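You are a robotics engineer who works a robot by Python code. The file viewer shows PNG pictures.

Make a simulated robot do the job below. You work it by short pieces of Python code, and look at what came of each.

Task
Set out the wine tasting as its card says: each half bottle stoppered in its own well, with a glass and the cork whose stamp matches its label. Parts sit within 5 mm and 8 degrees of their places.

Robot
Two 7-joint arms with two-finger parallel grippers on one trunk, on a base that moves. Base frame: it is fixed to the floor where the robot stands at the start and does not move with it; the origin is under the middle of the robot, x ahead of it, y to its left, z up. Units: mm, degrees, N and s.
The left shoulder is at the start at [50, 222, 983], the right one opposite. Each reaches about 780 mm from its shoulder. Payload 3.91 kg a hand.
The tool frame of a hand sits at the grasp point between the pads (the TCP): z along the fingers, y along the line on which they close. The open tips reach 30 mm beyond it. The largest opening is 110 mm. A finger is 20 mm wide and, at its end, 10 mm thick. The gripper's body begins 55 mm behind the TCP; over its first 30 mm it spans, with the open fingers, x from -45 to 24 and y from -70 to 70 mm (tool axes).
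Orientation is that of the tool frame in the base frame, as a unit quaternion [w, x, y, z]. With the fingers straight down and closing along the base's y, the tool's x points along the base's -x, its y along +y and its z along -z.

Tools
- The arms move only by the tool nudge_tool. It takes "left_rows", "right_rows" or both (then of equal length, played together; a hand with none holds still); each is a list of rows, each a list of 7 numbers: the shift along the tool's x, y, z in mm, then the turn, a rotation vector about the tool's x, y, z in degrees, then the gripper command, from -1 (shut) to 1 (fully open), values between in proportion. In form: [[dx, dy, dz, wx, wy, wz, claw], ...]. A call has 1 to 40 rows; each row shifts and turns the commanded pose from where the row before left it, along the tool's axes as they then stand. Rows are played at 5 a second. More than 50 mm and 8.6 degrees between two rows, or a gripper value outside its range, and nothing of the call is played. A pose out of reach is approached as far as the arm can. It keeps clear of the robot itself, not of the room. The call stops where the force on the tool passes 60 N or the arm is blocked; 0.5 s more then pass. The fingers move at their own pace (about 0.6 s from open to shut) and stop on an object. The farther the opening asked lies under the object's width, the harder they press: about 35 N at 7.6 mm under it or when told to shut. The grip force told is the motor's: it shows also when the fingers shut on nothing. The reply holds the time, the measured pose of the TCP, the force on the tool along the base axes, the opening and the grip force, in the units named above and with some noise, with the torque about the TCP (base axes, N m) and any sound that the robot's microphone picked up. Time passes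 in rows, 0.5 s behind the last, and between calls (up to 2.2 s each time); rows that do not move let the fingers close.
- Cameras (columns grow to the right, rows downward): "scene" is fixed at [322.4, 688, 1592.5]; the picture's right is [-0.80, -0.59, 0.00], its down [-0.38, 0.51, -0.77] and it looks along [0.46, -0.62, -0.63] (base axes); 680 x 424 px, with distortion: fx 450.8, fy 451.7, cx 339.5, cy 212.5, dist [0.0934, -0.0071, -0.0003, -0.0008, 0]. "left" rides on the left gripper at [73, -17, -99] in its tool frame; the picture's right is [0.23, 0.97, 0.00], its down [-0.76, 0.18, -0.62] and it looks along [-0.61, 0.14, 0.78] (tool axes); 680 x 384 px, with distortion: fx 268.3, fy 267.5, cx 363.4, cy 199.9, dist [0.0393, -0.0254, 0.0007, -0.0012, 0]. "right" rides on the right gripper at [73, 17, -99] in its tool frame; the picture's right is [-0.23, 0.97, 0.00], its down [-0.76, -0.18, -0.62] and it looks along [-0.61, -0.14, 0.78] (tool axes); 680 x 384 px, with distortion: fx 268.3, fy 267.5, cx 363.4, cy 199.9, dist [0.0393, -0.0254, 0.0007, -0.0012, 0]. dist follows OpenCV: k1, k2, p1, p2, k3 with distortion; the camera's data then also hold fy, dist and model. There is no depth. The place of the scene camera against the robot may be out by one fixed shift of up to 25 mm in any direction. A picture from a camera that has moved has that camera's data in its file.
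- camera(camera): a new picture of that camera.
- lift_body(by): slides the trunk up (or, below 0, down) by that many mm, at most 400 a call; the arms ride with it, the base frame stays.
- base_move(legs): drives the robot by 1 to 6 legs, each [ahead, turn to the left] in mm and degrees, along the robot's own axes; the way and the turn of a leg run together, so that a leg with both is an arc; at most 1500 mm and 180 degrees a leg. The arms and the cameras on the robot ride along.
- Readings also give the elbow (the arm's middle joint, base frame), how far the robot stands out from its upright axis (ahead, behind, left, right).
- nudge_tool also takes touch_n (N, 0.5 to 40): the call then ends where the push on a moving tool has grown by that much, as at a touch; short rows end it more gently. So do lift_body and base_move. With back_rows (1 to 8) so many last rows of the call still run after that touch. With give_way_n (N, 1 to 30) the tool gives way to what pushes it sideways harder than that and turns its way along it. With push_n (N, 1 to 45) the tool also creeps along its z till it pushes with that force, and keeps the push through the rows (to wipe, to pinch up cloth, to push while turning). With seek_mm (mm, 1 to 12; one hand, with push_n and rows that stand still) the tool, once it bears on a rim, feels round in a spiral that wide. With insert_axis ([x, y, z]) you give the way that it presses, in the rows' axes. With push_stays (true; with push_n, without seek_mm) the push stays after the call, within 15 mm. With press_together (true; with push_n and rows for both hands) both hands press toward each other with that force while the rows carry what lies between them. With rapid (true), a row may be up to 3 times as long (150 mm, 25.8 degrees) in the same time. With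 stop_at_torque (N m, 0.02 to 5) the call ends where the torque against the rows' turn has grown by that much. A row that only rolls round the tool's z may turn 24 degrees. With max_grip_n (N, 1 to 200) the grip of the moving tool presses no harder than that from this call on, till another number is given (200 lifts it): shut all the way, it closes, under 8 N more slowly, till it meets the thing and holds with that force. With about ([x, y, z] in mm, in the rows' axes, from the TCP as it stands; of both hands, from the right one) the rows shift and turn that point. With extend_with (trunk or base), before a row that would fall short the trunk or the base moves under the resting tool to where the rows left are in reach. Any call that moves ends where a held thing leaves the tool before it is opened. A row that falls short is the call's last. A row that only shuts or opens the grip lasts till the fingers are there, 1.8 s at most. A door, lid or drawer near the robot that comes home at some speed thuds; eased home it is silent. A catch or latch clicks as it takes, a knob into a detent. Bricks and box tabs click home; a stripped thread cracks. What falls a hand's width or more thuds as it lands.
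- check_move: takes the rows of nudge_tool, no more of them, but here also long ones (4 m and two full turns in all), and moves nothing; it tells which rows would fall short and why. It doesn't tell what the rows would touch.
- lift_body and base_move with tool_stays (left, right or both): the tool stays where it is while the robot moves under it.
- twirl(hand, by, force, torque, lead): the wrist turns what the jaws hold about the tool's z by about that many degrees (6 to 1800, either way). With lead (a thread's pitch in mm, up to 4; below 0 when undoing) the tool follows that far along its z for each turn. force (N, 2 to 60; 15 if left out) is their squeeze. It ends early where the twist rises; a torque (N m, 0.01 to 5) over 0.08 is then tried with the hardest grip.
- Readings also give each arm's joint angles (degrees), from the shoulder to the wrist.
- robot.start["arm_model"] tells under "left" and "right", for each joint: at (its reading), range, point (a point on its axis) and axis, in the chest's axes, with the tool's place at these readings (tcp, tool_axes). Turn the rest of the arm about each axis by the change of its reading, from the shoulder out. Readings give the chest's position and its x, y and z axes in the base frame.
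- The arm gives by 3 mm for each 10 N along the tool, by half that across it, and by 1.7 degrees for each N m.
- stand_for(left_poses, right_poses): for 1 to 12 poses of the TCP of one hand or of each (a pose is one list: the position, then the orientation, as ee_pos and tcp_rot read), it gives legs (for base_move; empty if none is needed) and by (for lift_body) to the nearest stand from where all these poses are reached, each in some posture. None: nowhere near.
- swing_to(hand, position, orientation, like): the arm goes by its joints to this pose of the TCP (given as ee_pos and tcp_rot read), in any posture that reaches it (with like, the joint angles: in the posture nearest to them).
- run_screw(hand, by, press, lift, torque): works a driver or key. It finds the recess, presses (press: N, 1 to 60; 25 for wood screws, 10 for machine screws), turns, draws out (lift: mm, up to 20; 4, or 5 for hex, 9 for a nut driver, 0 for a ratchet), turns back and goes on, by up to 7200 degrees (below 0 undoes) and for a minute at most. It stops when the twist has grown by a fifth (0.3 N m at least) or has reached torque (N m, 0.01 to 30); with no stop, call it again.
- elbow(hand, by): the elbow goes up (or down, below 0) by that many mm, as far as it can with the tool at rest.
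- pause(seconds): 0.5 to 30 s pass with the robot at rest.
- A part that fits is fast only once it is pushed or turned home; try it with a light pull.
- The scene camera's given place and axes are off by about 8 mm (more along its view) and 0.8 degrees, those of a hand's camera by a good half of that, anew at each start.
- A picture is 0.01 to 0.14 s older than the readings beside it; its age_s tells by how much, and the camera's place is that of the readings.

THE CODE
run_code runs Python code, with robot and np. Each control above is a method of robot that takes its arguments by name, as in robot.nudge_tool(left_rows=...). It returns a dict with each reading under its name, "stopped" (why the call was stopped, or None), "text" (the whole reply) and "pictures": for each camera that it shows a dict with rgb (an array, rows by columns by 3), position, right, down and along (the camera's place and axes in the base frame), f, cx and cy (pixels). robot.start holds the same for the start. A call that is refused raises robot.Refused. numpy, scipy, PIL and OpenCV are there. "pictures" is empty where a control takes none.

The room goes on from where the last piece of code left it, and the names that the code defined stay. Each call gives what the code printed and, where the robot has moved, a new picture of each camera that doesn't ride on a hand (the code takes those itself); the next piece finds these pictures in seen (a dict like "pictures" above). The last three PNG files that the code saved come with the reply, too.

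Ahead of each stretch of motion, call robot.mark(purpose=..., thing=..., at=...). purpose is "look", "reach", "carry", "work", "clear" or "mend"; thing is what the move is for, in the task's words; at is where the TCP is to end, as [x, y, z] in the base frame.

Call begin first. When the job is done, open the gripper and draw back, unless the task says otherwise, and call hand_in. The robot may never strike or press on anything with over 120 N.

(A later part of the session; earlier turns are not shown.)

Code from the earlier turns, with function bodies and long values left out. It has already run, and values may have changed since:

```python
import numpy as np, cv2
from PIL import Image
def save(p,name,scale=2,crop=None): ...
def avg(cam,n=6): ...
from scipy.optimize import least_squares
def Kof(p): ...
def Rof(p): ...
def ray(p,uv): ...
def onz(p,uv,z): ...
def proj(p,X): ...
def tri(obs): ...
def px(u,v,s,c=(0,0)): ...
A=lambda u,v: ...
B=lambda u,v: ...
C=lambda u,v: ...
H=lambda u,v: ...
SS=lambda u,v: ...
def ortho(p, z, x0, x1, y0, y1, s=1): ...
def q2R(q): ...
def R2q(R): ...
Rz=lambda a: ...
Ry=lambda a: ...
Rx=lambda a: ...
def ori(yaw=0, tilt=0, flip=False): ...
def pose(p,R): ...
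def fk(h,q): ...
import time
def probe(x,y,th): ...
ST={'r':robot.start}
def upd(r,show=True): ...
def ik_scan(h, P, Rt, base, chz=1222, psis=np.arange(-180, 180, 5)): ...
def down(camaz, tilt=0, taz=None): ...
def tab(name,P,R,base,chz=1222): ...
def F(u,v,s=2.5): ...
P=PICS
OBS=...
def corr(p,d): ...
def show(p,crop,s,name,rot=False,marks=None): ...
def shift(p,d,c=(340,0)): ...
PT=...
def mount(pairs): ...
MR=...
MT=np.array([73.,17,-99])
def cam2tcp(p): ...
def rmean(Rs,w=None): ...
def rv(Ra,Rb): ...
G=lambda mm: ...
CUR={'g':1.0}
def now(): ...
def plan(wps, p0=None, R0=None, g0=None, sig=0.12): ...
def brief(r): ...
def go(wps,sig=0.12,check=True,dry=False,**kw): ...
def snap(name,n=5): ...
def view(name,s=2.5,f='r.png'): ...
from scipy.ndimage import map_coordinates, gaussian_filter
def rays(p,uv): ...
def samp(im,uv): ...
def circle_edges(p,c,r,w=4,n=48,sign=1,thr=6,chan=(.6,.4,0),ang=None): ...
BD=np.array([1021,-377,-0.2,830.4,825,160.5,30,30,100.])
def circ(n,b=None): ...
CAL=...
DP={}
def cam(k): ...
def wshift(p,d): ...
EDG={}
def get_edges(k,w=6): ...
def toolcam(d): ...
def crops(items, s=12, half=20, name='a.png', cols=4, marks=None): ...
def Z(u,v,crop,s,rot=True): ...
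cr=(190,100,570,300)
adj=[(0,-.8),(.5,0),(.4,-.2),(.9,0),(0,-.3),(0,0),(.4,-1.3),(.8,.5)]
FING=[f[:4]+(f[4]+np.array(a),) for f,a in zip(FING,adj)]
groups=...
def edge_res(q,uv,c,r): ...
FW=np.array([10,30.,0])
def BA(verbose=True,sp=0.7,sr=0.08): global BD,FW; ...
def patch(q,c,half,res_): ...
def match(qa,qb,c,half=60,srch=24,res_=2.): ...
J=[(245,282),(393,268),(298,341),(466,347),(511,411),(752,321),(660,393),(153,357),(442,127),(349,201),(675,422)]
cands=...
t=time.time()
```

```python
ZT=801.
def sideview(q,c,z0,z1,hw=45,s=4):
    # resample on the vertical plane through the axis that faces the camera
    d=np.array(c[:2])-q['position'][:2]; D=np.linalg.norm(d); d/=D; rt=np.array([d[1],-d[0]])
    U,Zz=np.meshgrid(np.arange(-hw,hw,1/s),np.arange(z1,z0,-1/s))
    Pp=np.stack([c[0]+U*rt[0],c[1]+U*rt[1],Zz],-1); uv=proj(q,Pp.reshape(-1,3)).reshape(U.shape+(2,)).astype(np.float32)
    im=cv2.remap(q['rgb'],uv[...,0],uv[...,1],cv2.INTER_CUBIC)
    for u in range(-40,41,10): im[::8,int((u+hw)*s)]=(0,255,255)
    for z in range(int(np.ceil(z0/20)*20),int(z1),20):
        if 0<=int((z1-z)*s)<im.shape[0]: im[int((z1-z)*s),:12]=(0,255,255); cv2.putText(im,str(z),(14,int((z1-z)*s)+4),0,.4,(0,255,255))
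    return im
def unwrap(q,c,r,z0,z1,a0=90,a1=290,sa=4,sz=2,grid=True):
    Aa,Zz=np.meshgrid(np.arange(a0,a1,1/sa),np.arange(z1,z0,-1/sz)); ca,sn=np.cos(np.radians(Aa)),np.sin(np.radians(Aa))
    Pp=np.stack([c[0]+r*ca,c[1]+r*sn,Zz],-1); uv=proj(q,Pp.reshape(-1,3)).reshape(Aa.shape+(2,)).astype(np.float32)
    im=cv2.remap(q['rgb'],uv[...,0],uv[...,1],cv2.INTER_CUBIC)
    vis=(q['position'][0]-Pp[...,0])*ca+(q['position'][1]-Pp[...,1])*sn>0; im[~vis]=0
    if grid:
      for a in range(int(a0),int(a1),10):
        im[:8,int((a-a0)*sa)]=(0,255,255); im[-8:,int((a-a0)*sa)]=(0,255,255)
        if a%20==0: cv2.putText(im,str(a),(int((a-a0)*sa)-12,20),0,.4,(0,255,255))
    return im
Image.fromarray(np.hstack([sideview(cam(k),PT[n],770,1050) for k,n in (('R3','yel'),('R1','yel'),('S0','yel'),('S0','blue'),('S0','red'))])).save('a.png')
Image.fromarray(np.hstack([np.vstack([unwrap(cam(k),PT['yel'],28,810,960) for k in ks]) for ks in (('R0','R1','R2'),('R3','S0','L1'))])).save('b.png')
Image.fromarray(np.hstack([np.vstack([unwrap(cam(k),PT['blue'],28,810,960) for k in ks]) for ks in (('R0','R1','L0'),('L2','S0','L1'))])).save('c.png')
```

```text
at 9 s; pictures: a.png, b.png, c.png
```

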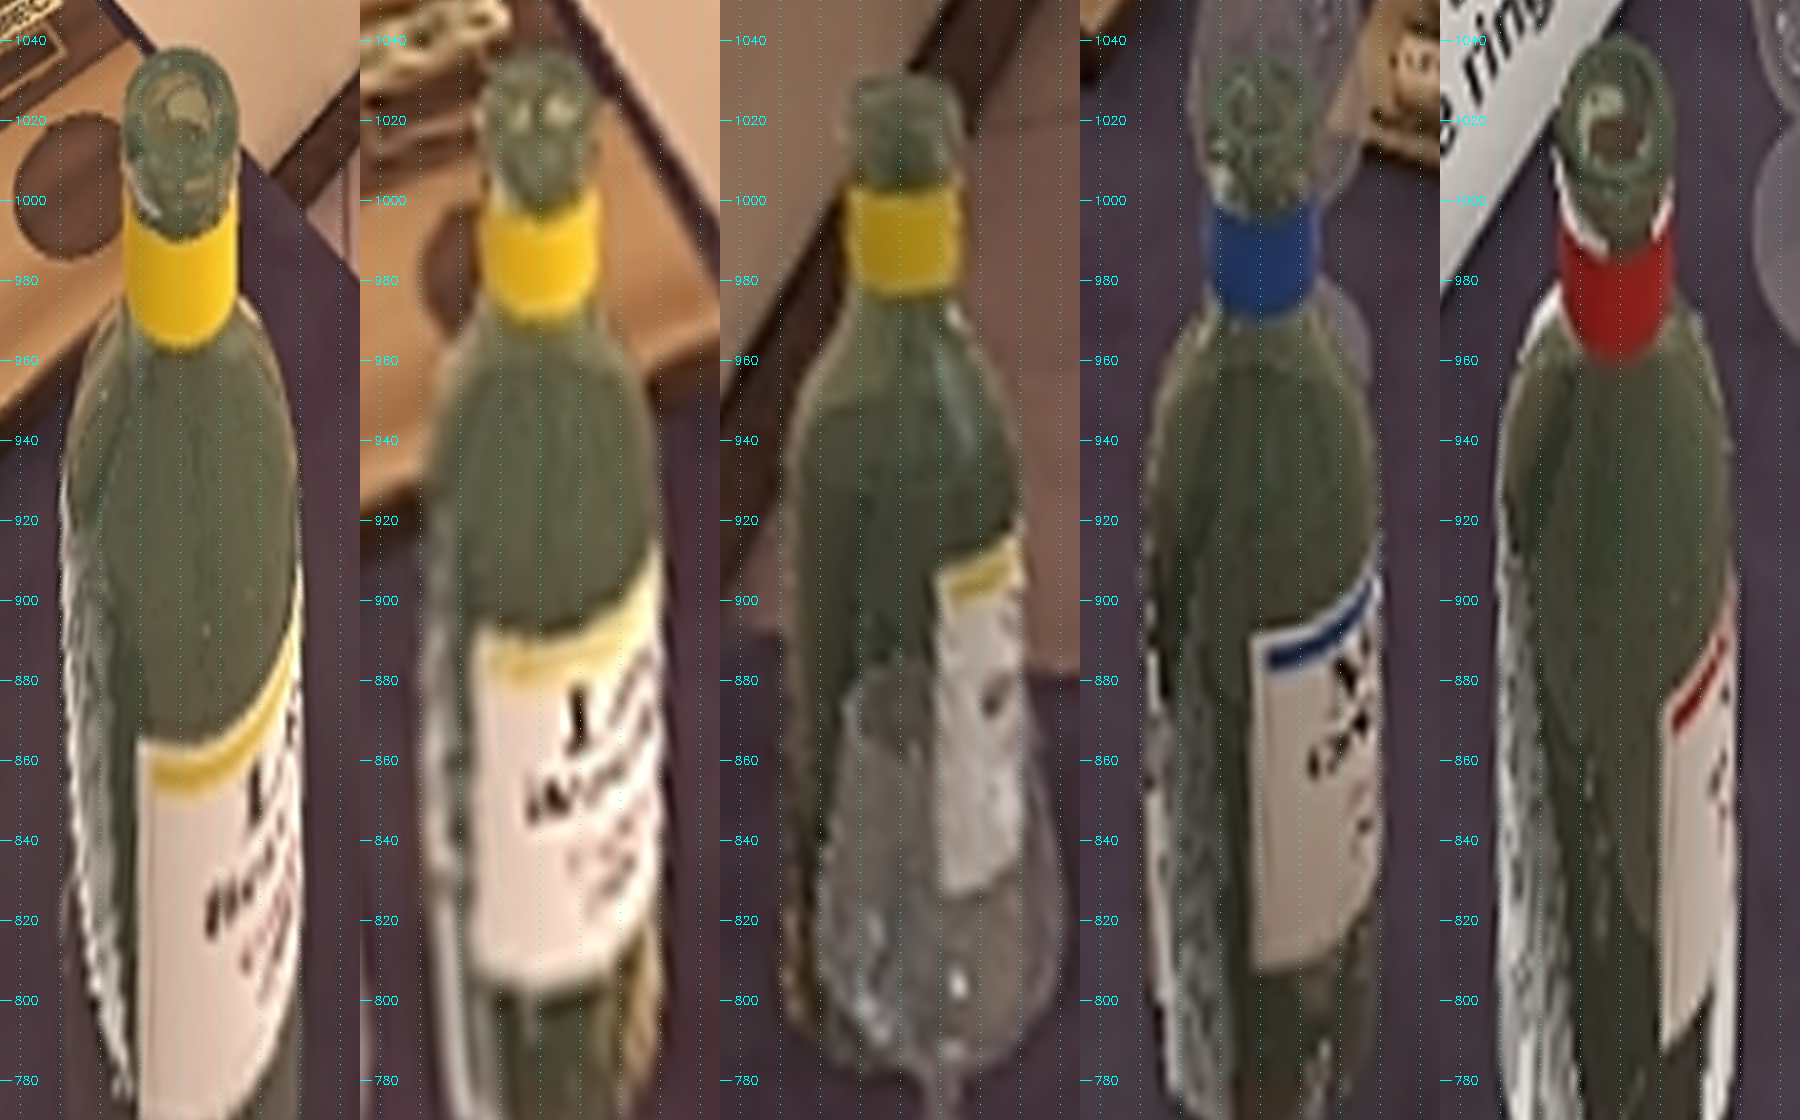

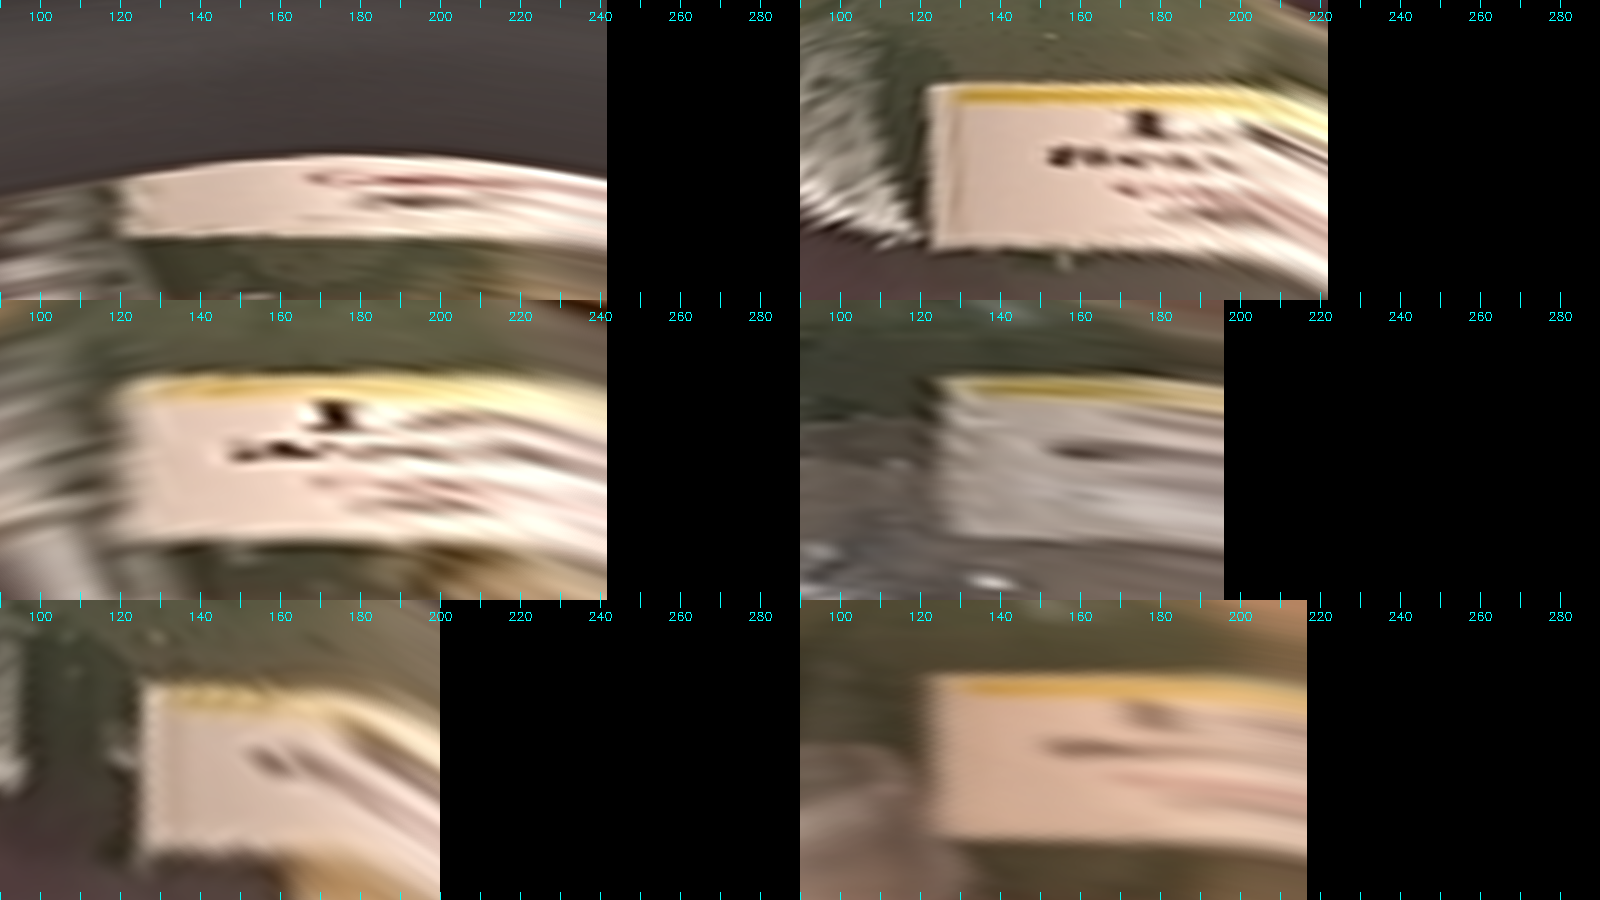

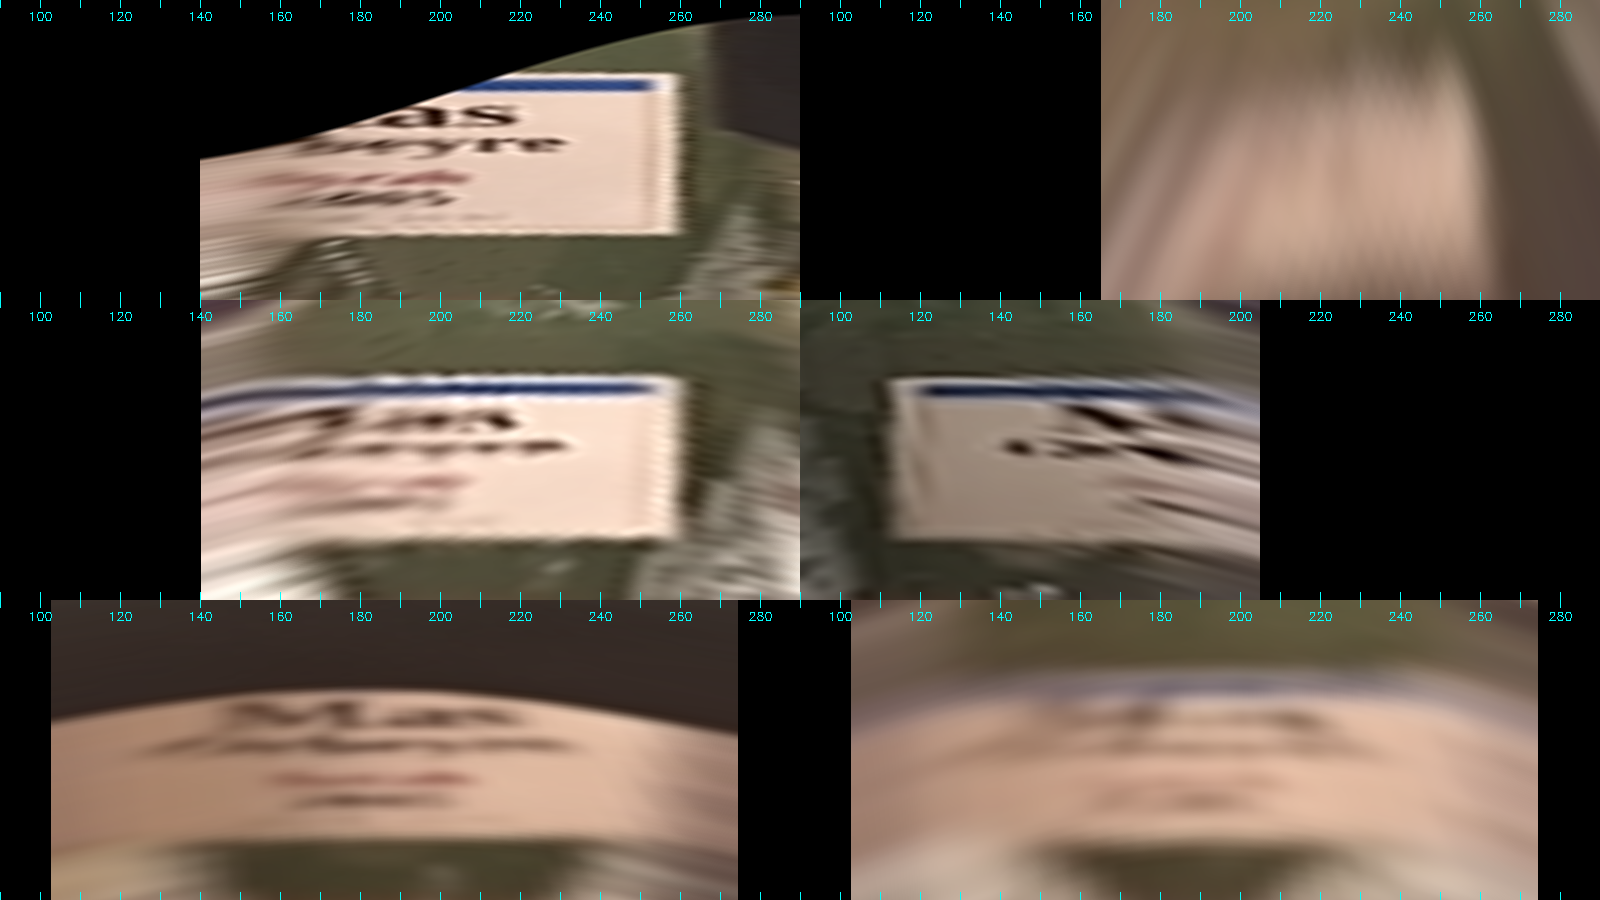

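```python
robot.mark(purpose='reach',thing='half bottle with the yellow band',at=[704,-518,1011])
c=PT['yel']
go([((c[0],c[1],1072),down(150),G(56),150),((c[0],c[1],1011),None,None,90)])
snap('R4'); view('R4')
Image.fromarray(np.vstack([unwrap(cam(k),PT[n],29.1,820,940) for k,n in (('R3','yel'),('R4','yel'),('R0','blue'),('S0','blue'))])).save('b.png')
def ring(c,r,z=None,n=36): 
    a=np.linspace(0,2*np.pi,n,endpoint=False); return np.c_[c[0]+r*np.cos(a),c[1]+r*np.sin(a),np.full(n,c[2] if z is None else z)]
show(P['R4'],(270,20,470,290),4,'c.png',True,proj(cam('R4'),np.vstack([ring(c,14.5),ring(c,14.2,980),ring(c,29.1,922)])))
```

```text
t 11.4 stop: None | pos [705.3, -518.5, 1011.7] F [0.3, -0.1, 1.1] T [0.01, -0.01, -0.01] gap 55.9 0.1
   q [21.7, 85.3, -21.4, 92.5, -94.3, 90.7, -146.1] elbow [416.0, -518.5, 1202.0] base [341.5, -0.6, -0.3] chest [339.1, 0.1, 1222.6]
   > right joints allow a turn about the tool's z of: [320.0, -20.0]
   err [ 1.3 -1.   0.6] [0.01, 0.19, -0.23]
at 11 s; pictures: scene, r.png, b.png, c.png
```

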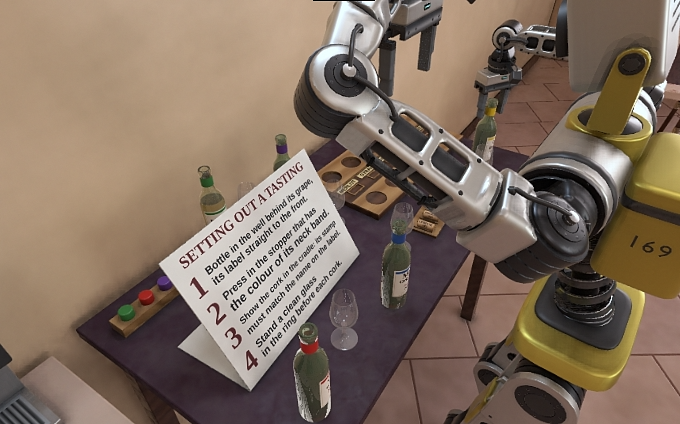

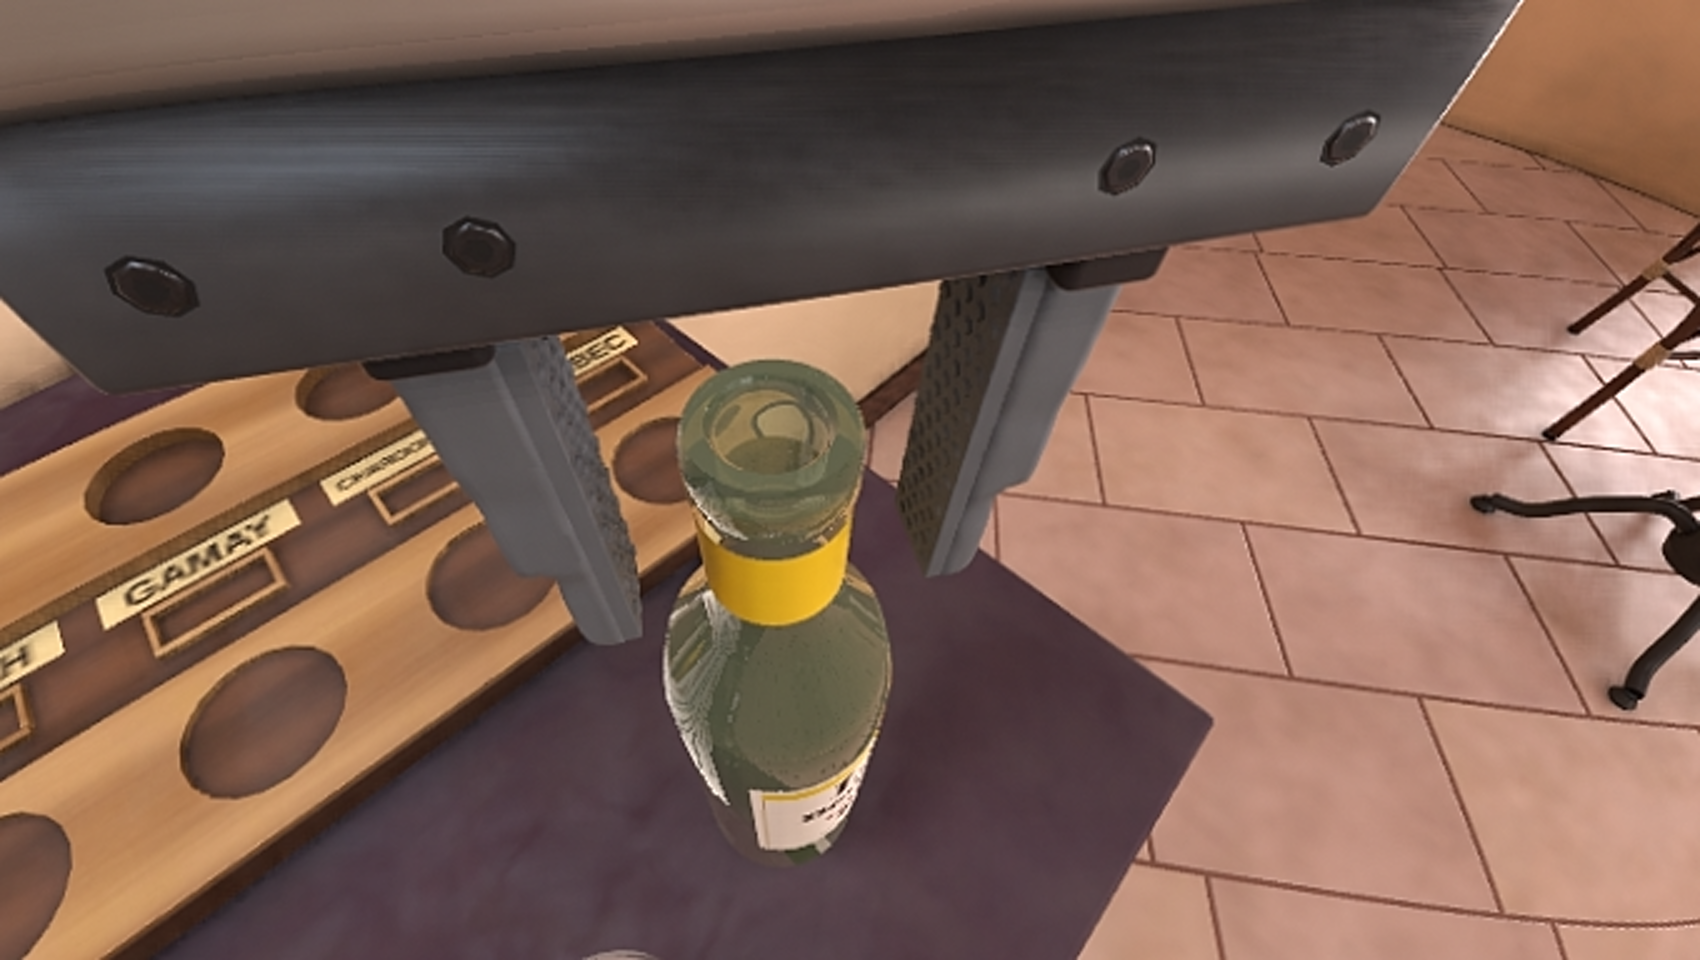

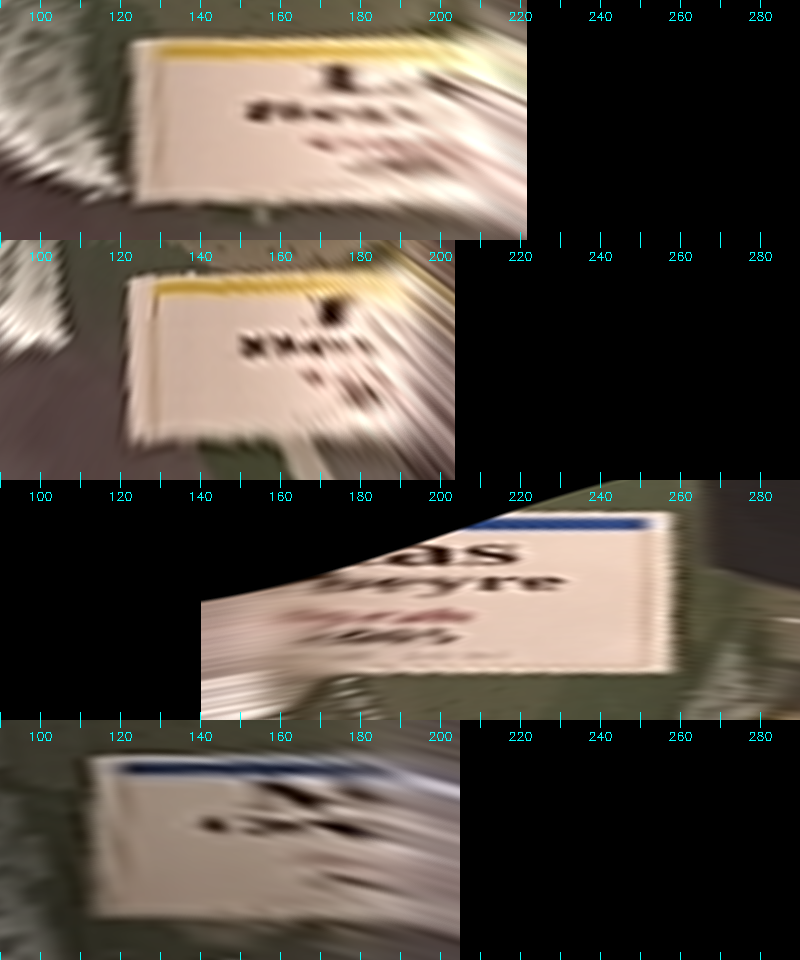

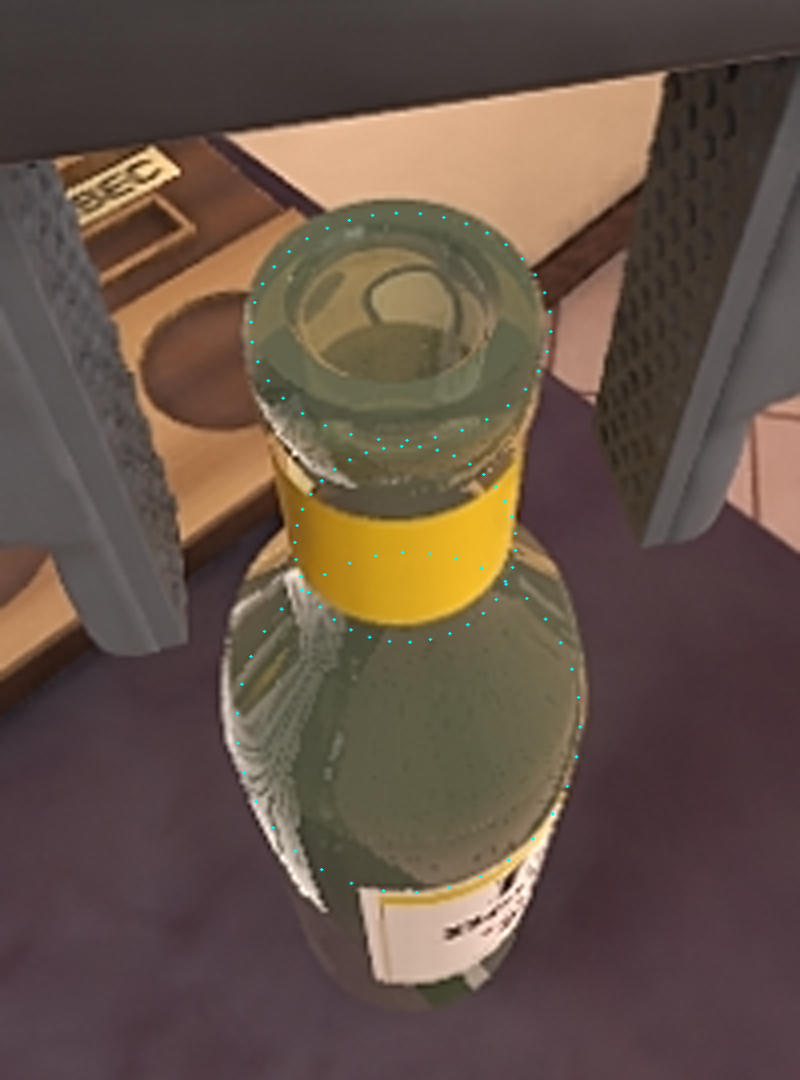

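```python
for th in (0,20,38): tab('mid %d'%th,(865,-445,1075),down(135),(340,0,th))
tab('w3',(1021,-379,1050),down(135),(340,0,38))
def grip(g,**kw):
    r=robot.nudge_tool(right_rows=[[0,0,0,0,0,0,g]],**kw); ST['r']=r; CUR['g']=g; brief(r)
    m,Rm=now(); print('   d',m-CUR['p'],rv(CUR['R'],Rm).round(2).tolist()); CUR['p']=(2*CUR['p']+m)/3; CUR['R']=rmean([CUR['R'],Rm],[2,1]); return r
grip(-1)
snap('R5'); GP={'yel':(CUR['p'].copy(),CUR['R'].copy())}
robot.mark(purpose='carry',thing='half bottle with the yellow band',at=[865,-445,1075])
p=CUR['p']
go([((p[0],p[1],1055),None,None,80),((865,-445,1075),down(135),None,130)],sig=.16)
snap('R6'); view('R6')
```

```text
mid 0            psi -130.. -30 n=20 best psi -75 m=29 [ 109.   53. -116.   60.  -75.   86. -131.] [ 577. -448. 1277.]
mid 20           psi -120..   0 n=25 best psi -65 m=37 [  -2.  110.  -15.   79.  -67.   78. -130.] [ 581. -449. 1316.]
mid 38           psi -120.. 120 n=45 best psi 75 m=29 [107.  37.  87.  84.  75.  84. 143.] [ 806. -164. 1291.]
w3               psi -165.. 165 n=44 best psi -65 m=33 [ -32.  103.   10.   45.  -66.   82. -139.] [ 737. -339. 1270.]
t 12.8 stop: None | pos [705.1, -518.7, 1011.9] F [0.3, 1.5, -1.0] T [0.09, -0.05, 0.0] gap 27.6 35.0
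   q [21.5, 85.7, -21.4, 92.5, -93.9, 90.3, -146.2] elbow [414.2, -517.0, 1201.5] base [341.5, -0.6, -0.3] chest [339.2, 0.2, 1222.6]
   > left_mean force: [0.0, -0.14, 0.14]
   > right_mean force: [0.21, 0.38, 0.11]
   > right joints allow a turn about the tool's z of: [320.0, -20.0]
   d [ 0.5 -0.1  0.6] [-0.23, 0.01, -0.07]
t 15.8 stop: None | pos [864.8, -445.7, 1075.2] F [0.4, 0.1, -6.0] T [0.0, -0.01, -0.01] gap 27.6 34.9
   q [74.6, 49.7, -50.0, 60.1, -113.9, 108.5, -131.9] elbow [587.2, -441.4, 1179.9] base [341.5, -0.6, -0.3] chest [338.8, -0.8, 1222.7]
   > right joints allow a turn about the tool's z of: [300.0, -40.0]
   err [-0.3 -0.6 -0.6] [0.09, -0.05, 0.32]
at 16 s; pictures: scene, r.png
```

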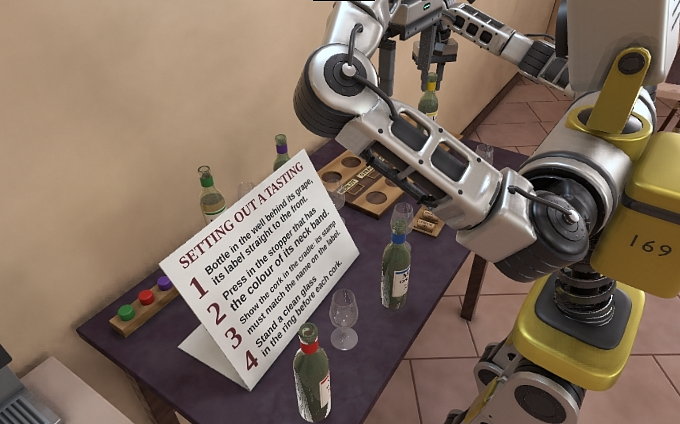

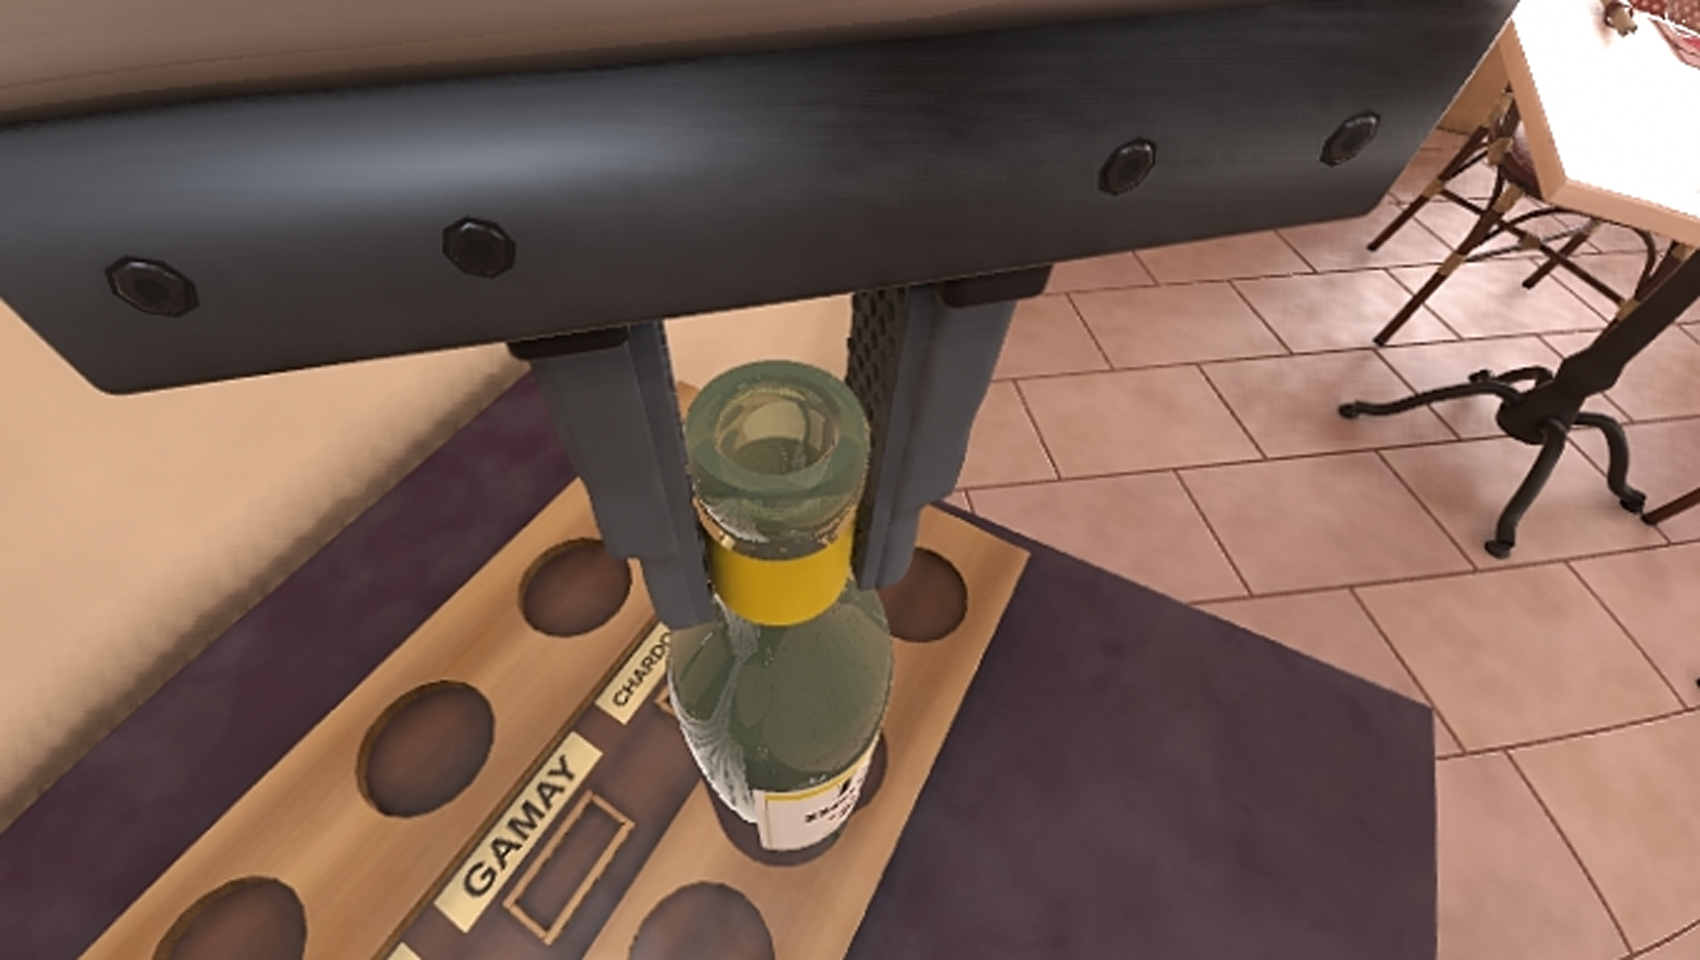

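```python
def drive(legs,**kw):
    r=robot.base_move(legs=legs,**kw); ST['r']=r; brief(r); CUR['p'],CUR['R']=now(); print('   now',CUR['p'],'camaz %.1f'%np.degrees(np.arctan2(CUR['R'][1,0],CUR['R'][0,0])),'z',CUR['R'][:,2].round(4).tolist()); return r
robot.mark(purpose='carry',thing='half bottle with the yellow band',at=[865,-445,1075])
drive([[0,38]],tool_stays='right')
snap('R7'); view('R7')
Image.fromarray(np.hstack([unwrap(cam(k),PT['yel'],29.1,830,930,130,240,sa=4,sz=8,grid=False) for k in ('R0','R1','R3','L1')])).save('b.png')
```

```text
t 22.3 stop: None | pos [864.4, -446.3, 1074.9] F [-0.4, -0.2, -4.7] T [0.0, -0.01, 0.0] gap 27.6 35.2
   q [54.8, 123.6, -73.5, 83.8, -69.6, 78.8, -136.1] elbow [579.4, -419.8, 1312.1] base [339.7, -2.4, 38.1] chest [337.7, -0.6, 1223.8]
   now [ 864.7 -446.1 1074.9] camaz 135.2 z [0.0015, 0.0002, -1.0]
at 22 s; pictures: scene, r.png, b.png
```

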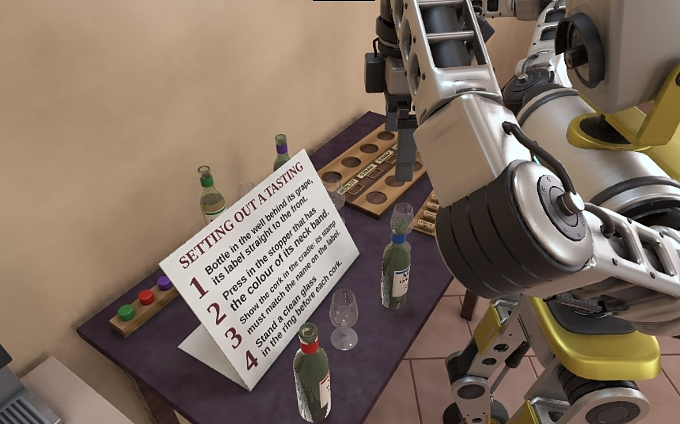

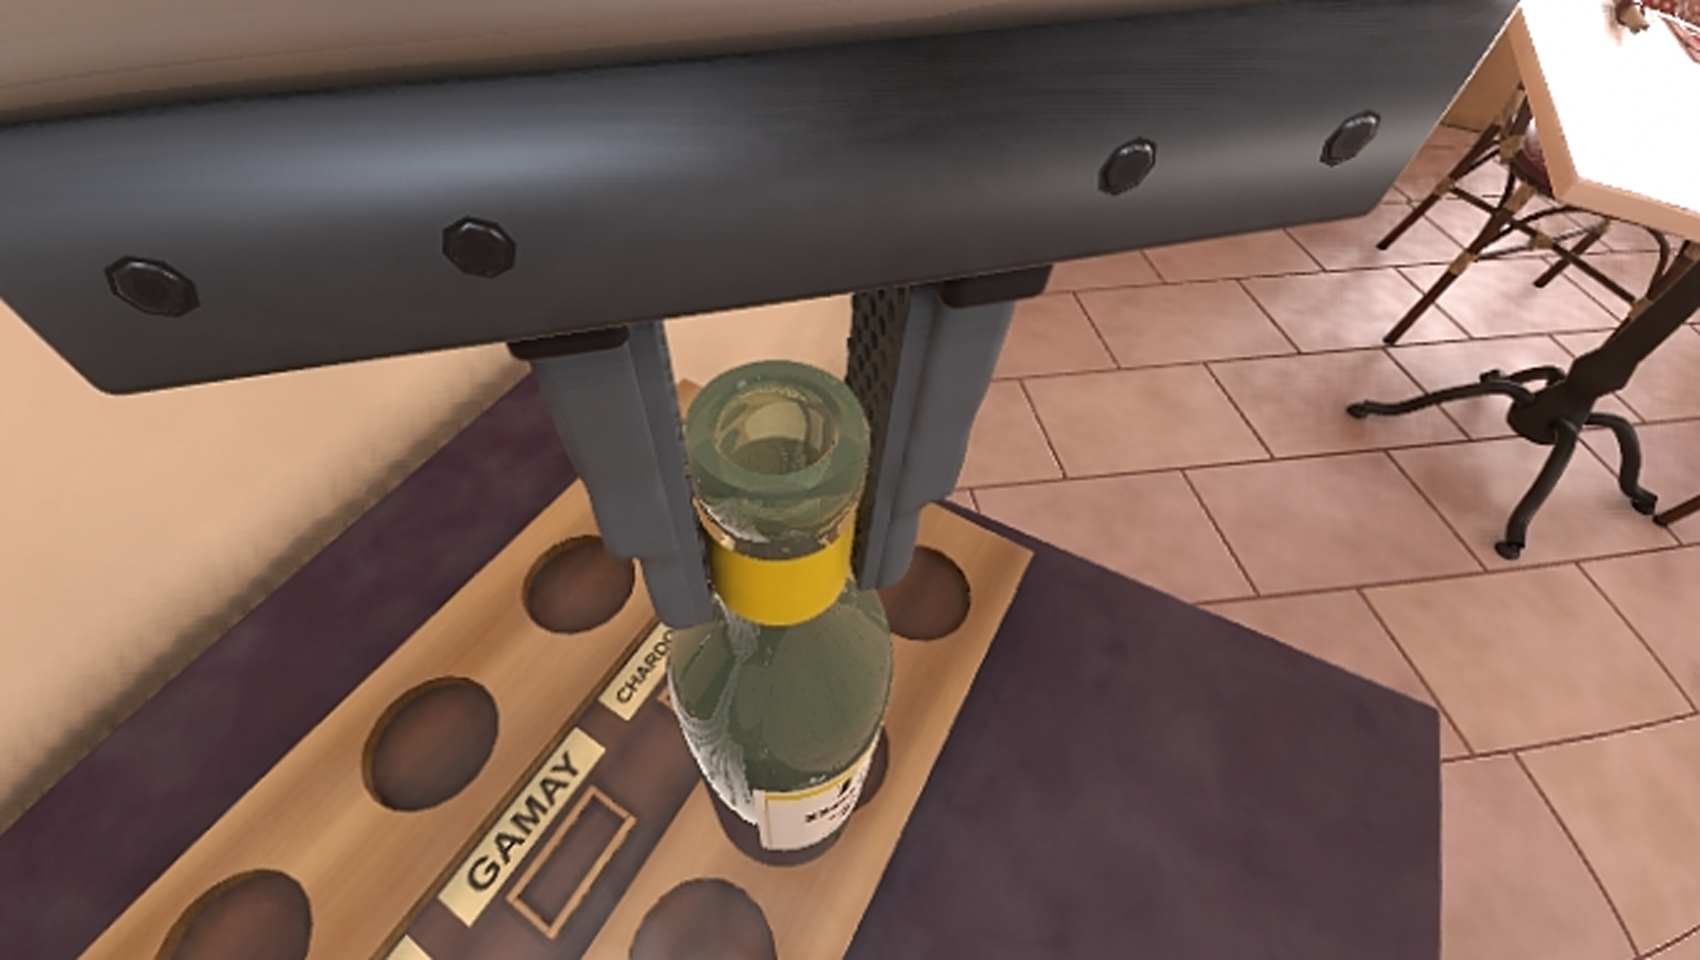

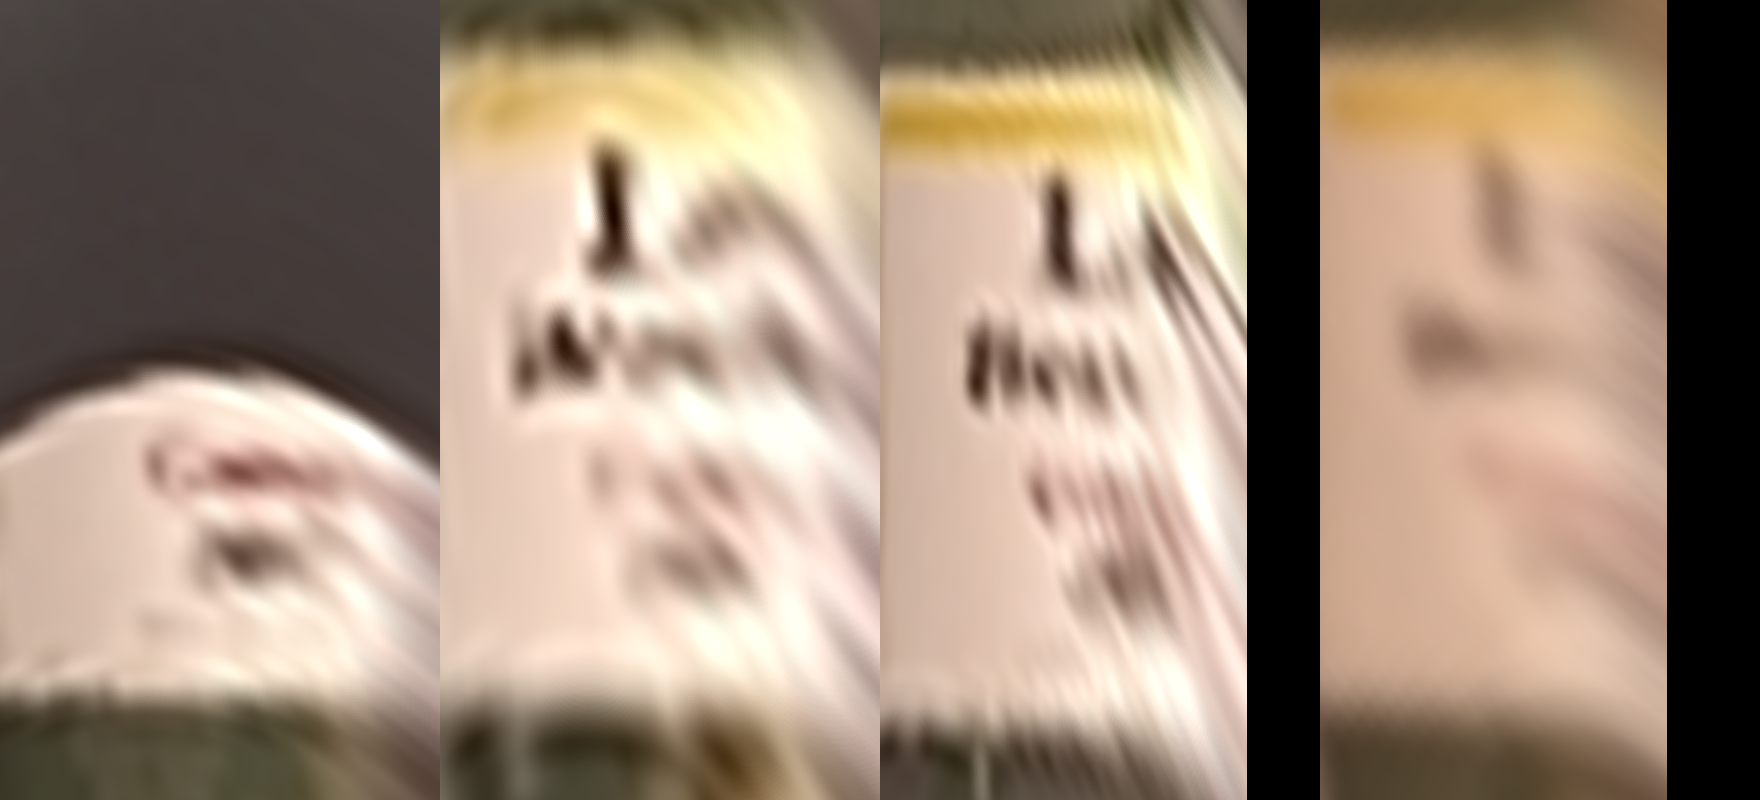

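```python
STN={k:0 for k in ('R0','R1','L0','L1')}; STN.update({k:1 for k in ('R2','L2','R3','R4','R5','R6')}); STN['R7']=2
SC={0:np.zeros(3),1:np.zeros(3),2:np.zeros(3)}; SCP={0:(0,0),1:(340,0),2:(340,0)}; CUR['st']=2
def cam(k):
    q=corr(P[k],CAL[k[0]])
    if k in DP: q=wshift(q,DP[k])
    if k in STN: q=shift(q,SC[STN[k]],SCP[STN[k]])
    return q
def rotv(v):
    v=np.radians(v); t=np.linalg.norm(v)
    if t<1e-12: return np.eye(3)
    k=v/t; Kx=np.array([[0,-k[2],k[1]],[k[2],0,-k[0]],[-k[1],k[0],0]]); return np.eye(3)+np.sin(t)*Kx+(1-np.cos(t))*Kx@Kx
def eres(o,Rc,f,n3,Cc,rr):
    d=n3@Rc.T; s=(Cc[:,2]-o[2])/d[:,2]; X=o+d*s[:,None]; v=X[:,:2]-Cc[:,:2]; n=np.linalg.norm(v,axis=1)
    u=np.c_[v/n[:,None],np.zeros(len(n))]; t=np.c_[-u[:,1],u[:,0],u[:,2]]
    pr=lambda w:(lambda Zc:(Zc[:,:2]-n3[:,:2]*Zc[:,2:])*f/s[:,None])(w@Rc)
    a=pr(u); b=pr(t); b/=np.linalg.norm(b,axis=1)[:,None]
    return (n-rr)*np.abs(a[:,0]*b[:,1]-a[:,1]*b[:,0])
CN=['w1','w2','w3','w4','w5','r1','r2','r3','r4','r5']
def allcirc(b):
    k=np.tile(np.arange(-2,3),2); w=np.arange(10)<5; ca,sa=np.cos(np.radians(b[2])),np.sin(np.radians(b[2])); x=np.where(w,0,-b[5]); y=-k*b[8]
    return np.c_[b[0]+ca*x-sa*y,b[1]+sa*x+ca*y,np.where(w,b[3],b[4])],np.where(w,b[6],b[7])
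def BA(verbose=True,sp=0.6,sr=0.08,ss=(4,4,.5)):
    global BD,FW
    keys=sorted({k for n in OBS for k in OBS[n]}|set(EDG)); hk=[k for k in keys if k[0]!='S']; sts=sorted({STN[k] for k in hk}-{0})
    ns=[n for n in OBS if n!='leg' and len(OBS[n])>1]
    X0=np.array([PT[n] if n in PT else tri([(cam(k),uv) for k,uv in OBS[n].items()])[0] for n in ns])
    x0=np.r_[CAL['R'],CAL['L'],CAL['S'],BD,FW,np.concatenate([DP.get(k,np.zeros(6)) for k in hk]),np.concatenate([SC[s] for s in sts]),X0.ravel()]
    i1=30+6*len(hk); i2=i1+3*len(sts); D={}
    for k in keys:
        ii=[i for i,n in enumerate(ns) if k in OBS[n]]; E={n:e for n,e in EDG.get(k,{}).items() if len(e)>3}
        D[k]=(np.array(P[k]['position'],float),Rof(P[k]),P[k]['f'],ii,rays(P[k],[OBS[ns[i]][k] for i in ii]) if ii else None,
              rays(P[k],np.vstack(list(E.values()))) if E else None,np.concatenate([[CN.index(n)]*len(e) for n,e in E.items()]) if E else None)
    fn=rays(P['R0'],[f[4] for f in FING]); gi=[[ns.index(n) for n in g if n in ns] for g in groups.values()]; fi=[i for i,n in enumerate(ns) if n[0]=='f']
    def res(x,det=False):
        cs={'R':x[0:6],'L':x[6:12],'S':x[12:18]}; b=x[18:27]; fw=x[27:30]; dp=x[30:i1].reshape(-1,6); sc=x[i1:i2].reshape(-1,3); X=x[i2:].reshape(-1,3)
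        Cc,rr=allcirc(b); cr={c:rotv(v[3:]) for c,v in cs.items()}
        out=[x[0:3]/[3,3,8],x[3:6]/.35,x[6:9]/[3,3,8],x[9:12]/.35,x[12:15]/15,x[15:18]/.6,(fw-[10,30,0])/[1.5,1.,.4],(dp/([sp]*3+[sr]*3)).ravel(),(np.diff(np.r_[[[0,0,0]],sc],axis=0)/ss).ravel(),[(b[8]-100)/.1]]
        for k in keys:
            o,Rc,f,ii,n1,n2,ci=D[k]; o=o+Rc@cs[k[0]][:3]; Rc=Rc@cr[k[0]]
            if k in hk:
                d=dp[hk.index(k)]; o=o+d[:3]; Rc=rotv(d[3:])@Rc
                if STN[k]:
                    d=sc[sts.index(STN[k])]; Rm=rotv([0,0,d[2]]); c3=np.r_[SCP[STN[k]],0]; o=Rm@(o-c3)+c3+[d[0],d[1],0]; Rc=Rm@Rc
            e1=e2=np.zeros(1)
            if ii: Zc=(X[ii]-o)@Rc; e1=((Zc[:,:2]/Zc[:,2:]-n1[:,:2])*f).ravel(); out.append(e1/.6)
            if n2 is not None: e2=eres(o,Rc,f,n2,Cc[ci],rr[ci]); out.append(e2/(.6 if k[0]!='L' else 1.))
            if det: print(k,'pts %.2f edges %.2f'%(np.sqrt(np.mean(e1**2)),np.sqrt(np.mean(e2**2))),dp[hk.index(k)].round(2).tolist() if k in hk else '')
        Zc=(np.array([(f[2]*fw[0],f[3]*(f[1]/2+fw[2]),fw[1]) for f in FING])-MT-MR@cs['R'][:3])@MR@cr['R']; e=((Zc[:,:2]/Zc[:,2:]-fn[:,:2])*268).ravel(); out.append(e/.6)
        for g in gi: z=X[g,2]; out.append((z-z.mean())/.7)
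        out.append(X[fi,2]/1.)
        return np.concatenate(out)
    sol=least_squares(res,x0,loss='soft_l1',max_nfev=20); x=sol.x
    CAL.update(R=x[0:6],L=x[6:12],S=x[12:18]); BD=x[18:27]; FW=x[27:30]
    DP.update(zip(hk,x[30:i1].reshape(-1,6))); SC.update(zip(sts,x[i1:i2].reshape(-1,3))); PT.update(zip(ns,x[i2:].reshape(-1,3)))
    sd=np.sqrt(np.diag(np.linalg.inv(sol.jac.T@sol.jac)))
    if verbose: res(x,True)
    print('cal',x[:18].reshape(3,6).round(2).tolist()); print('sdR',sd[:6].round(2).tolist()); print('board',BD.round(2).tolist(),'sd',sd[18:27].round(2).tolist(),'FW',FW)
    print('stands',{s:SC[s].round(2).tolist() for s in sts})
def get_edges(k,names,w=5,clean=True):
    q=cam(k); EDG[k]={}
    for n in names.split():
        c,r=circ(n); e=circle_edges(q,c,r,w=w)
        if len(e)<8: continue
        if clean:
            X=np.array([onz(q,u,c[2]) for u in e])[:,:2]
            s=least_squares(lambda z:np.linalg.norm(X-z,axis=1)-r,c[:2],loss='cauchy',f_scale=.4); ok=np.abs(s.fun)<.9
            e=e[ok]; print(k,n,ok.sum(),'off',(s.x-c[:2]).round(2).tolist(),end='; ')
        if len(e)>=8: EDG[k][n]=e
    print()
get_edges('R4','w3 r3 r4'); get_edges('R6','w2 w3 w4 r3'); get_edges('R7','w2 w3 w4 r3')
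OBS['tc3'].update(R4=F(1214,720),R6=F(1434,708),R7=F(1439,711))
for i,c in enumerate([onz(cam('R6'),F(*uv),0) for uv in ((1262,460),(1378,449),(1200,365),(1247,595),(1352,589),(1175,470),(1106,371),(1463,753))]):
    o={'R6':proj(cam('R6'),c)[0]}
    for k in ('R1','R3','R4','R7'):
        m=match(cam('R6'),cam(k),c,half=80,srch=44,res_=4.)
        if m and m[1]>.8: o[k]=proj(cam(k),m[0])[0]
    print(list(o),end=' ')
    if len(o)>1: OBS['fb%d'%i]=o; PT['fb%d'%i]=c
t=time.time(); BA(); print(time.time()-t)
```

```text
R4 w3 48 off [2.38, 0.29]; R4 r3 48 off [1.79, 0.26]; R4 r4 31 off [1.58, 0.28]; 
R6 w2 22 off [2.02, 1.74]; R6 w3 47 off [1.76, 1.7]; R6 w4 44 off [1.91, 1.78]; R6 r3 21 off [1.4, 0.96]; 
R7 w2 22 off [2.18, -0.66]; R7 w3 47 off [1.9, -0.33]; R7 w4 42 off [2.08, -0.38]; R7 r3 20 off [1.93, -0.96]; 
['R6', 'R1', 'R3', 'R4', 'R7'] ['R6', 'R1', 'R3', 'R4', 'R7'] ['R6', 'R1', 'R3', 'R4', 'R7'] ['R6', 'R7'] ['R6', 'R1', 'R3', 'R4', 'R7'] ['R6', 'R1', 'R3', 'R4', 'R7'] ['R6', 'R1', 'R3', 'R4', 'R7'] ['R6', 'R7'] L0 pts 0.33 edges 0.00 [0.21, -0.42, 0.15, -0.03, -0.12, -0.08]
L1 pts 0.39 edges 0.24 [-0.17, 0.28, -0.06, 0.02, 0.03, 0.09]
L2 pts 0.40 edges 0.24 [-0.12, 0.09, -0.16, 0.01, 0.02, 0.0]
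R0 pts 0.10 edges 0.00 [0.03, -0.08, -0.05, 0.03, -0.0, 0.03]
R1 pts 0.33 edges 0.19 [-0.07, 0.19, 0.4, -0.05, 0.04, -0.03]
R2 pts 0.51 edges 0.14 [0.4, 0.0, 0.65, 0.0, -0.01, -0.01]
R3 pts 0.42 edges 0.14 [0.22, -0.03, -0.45, 0.0, -0.05, 0.07]
R4 pts 0.16 edges 0.16 [-0.09, 0.06, -0.29, -0.0, 0.04, 0.03]
R6 pts 0.23 edges 0.19 [-0.37, -0.17, -0.19, -0.1, 0.01, -0.16]
R7 pts 0.19 edges 0.15 [-0.02, 0.03, 0.04, 0.05, -0.04, -0.0]
S0 pts 0.35 edges 0.14 
cal [[-2.24, -0.58, 10.33, -0.14, -0.01, -0.25], [0.55, -5.4, -0.84, -0.4, 0.11, -0.05], [-7.5, -7.25, -6.16, -0.07, -0.67, 0.4]]
sdR [0.26, 0.63, 1.17, 0.07, 0.09, 0.1]
board [1022.37, -379.7, -0.26, 827.67, 821.7, 160.96, 30.85, 30.28, 100.0] sd [1.22, 1.71, 0.14, 1.35, 1.3, 0.22, 0.05, 0.05, 0.09] FW [ 9.5 30.   0.2]
stands {1: [0.02, -0.58, 0.04], 2: [-0.7, 0.79, -0.02]}
15.940672636032104
at 22 s; pictures: none, as the robot has not moved
```

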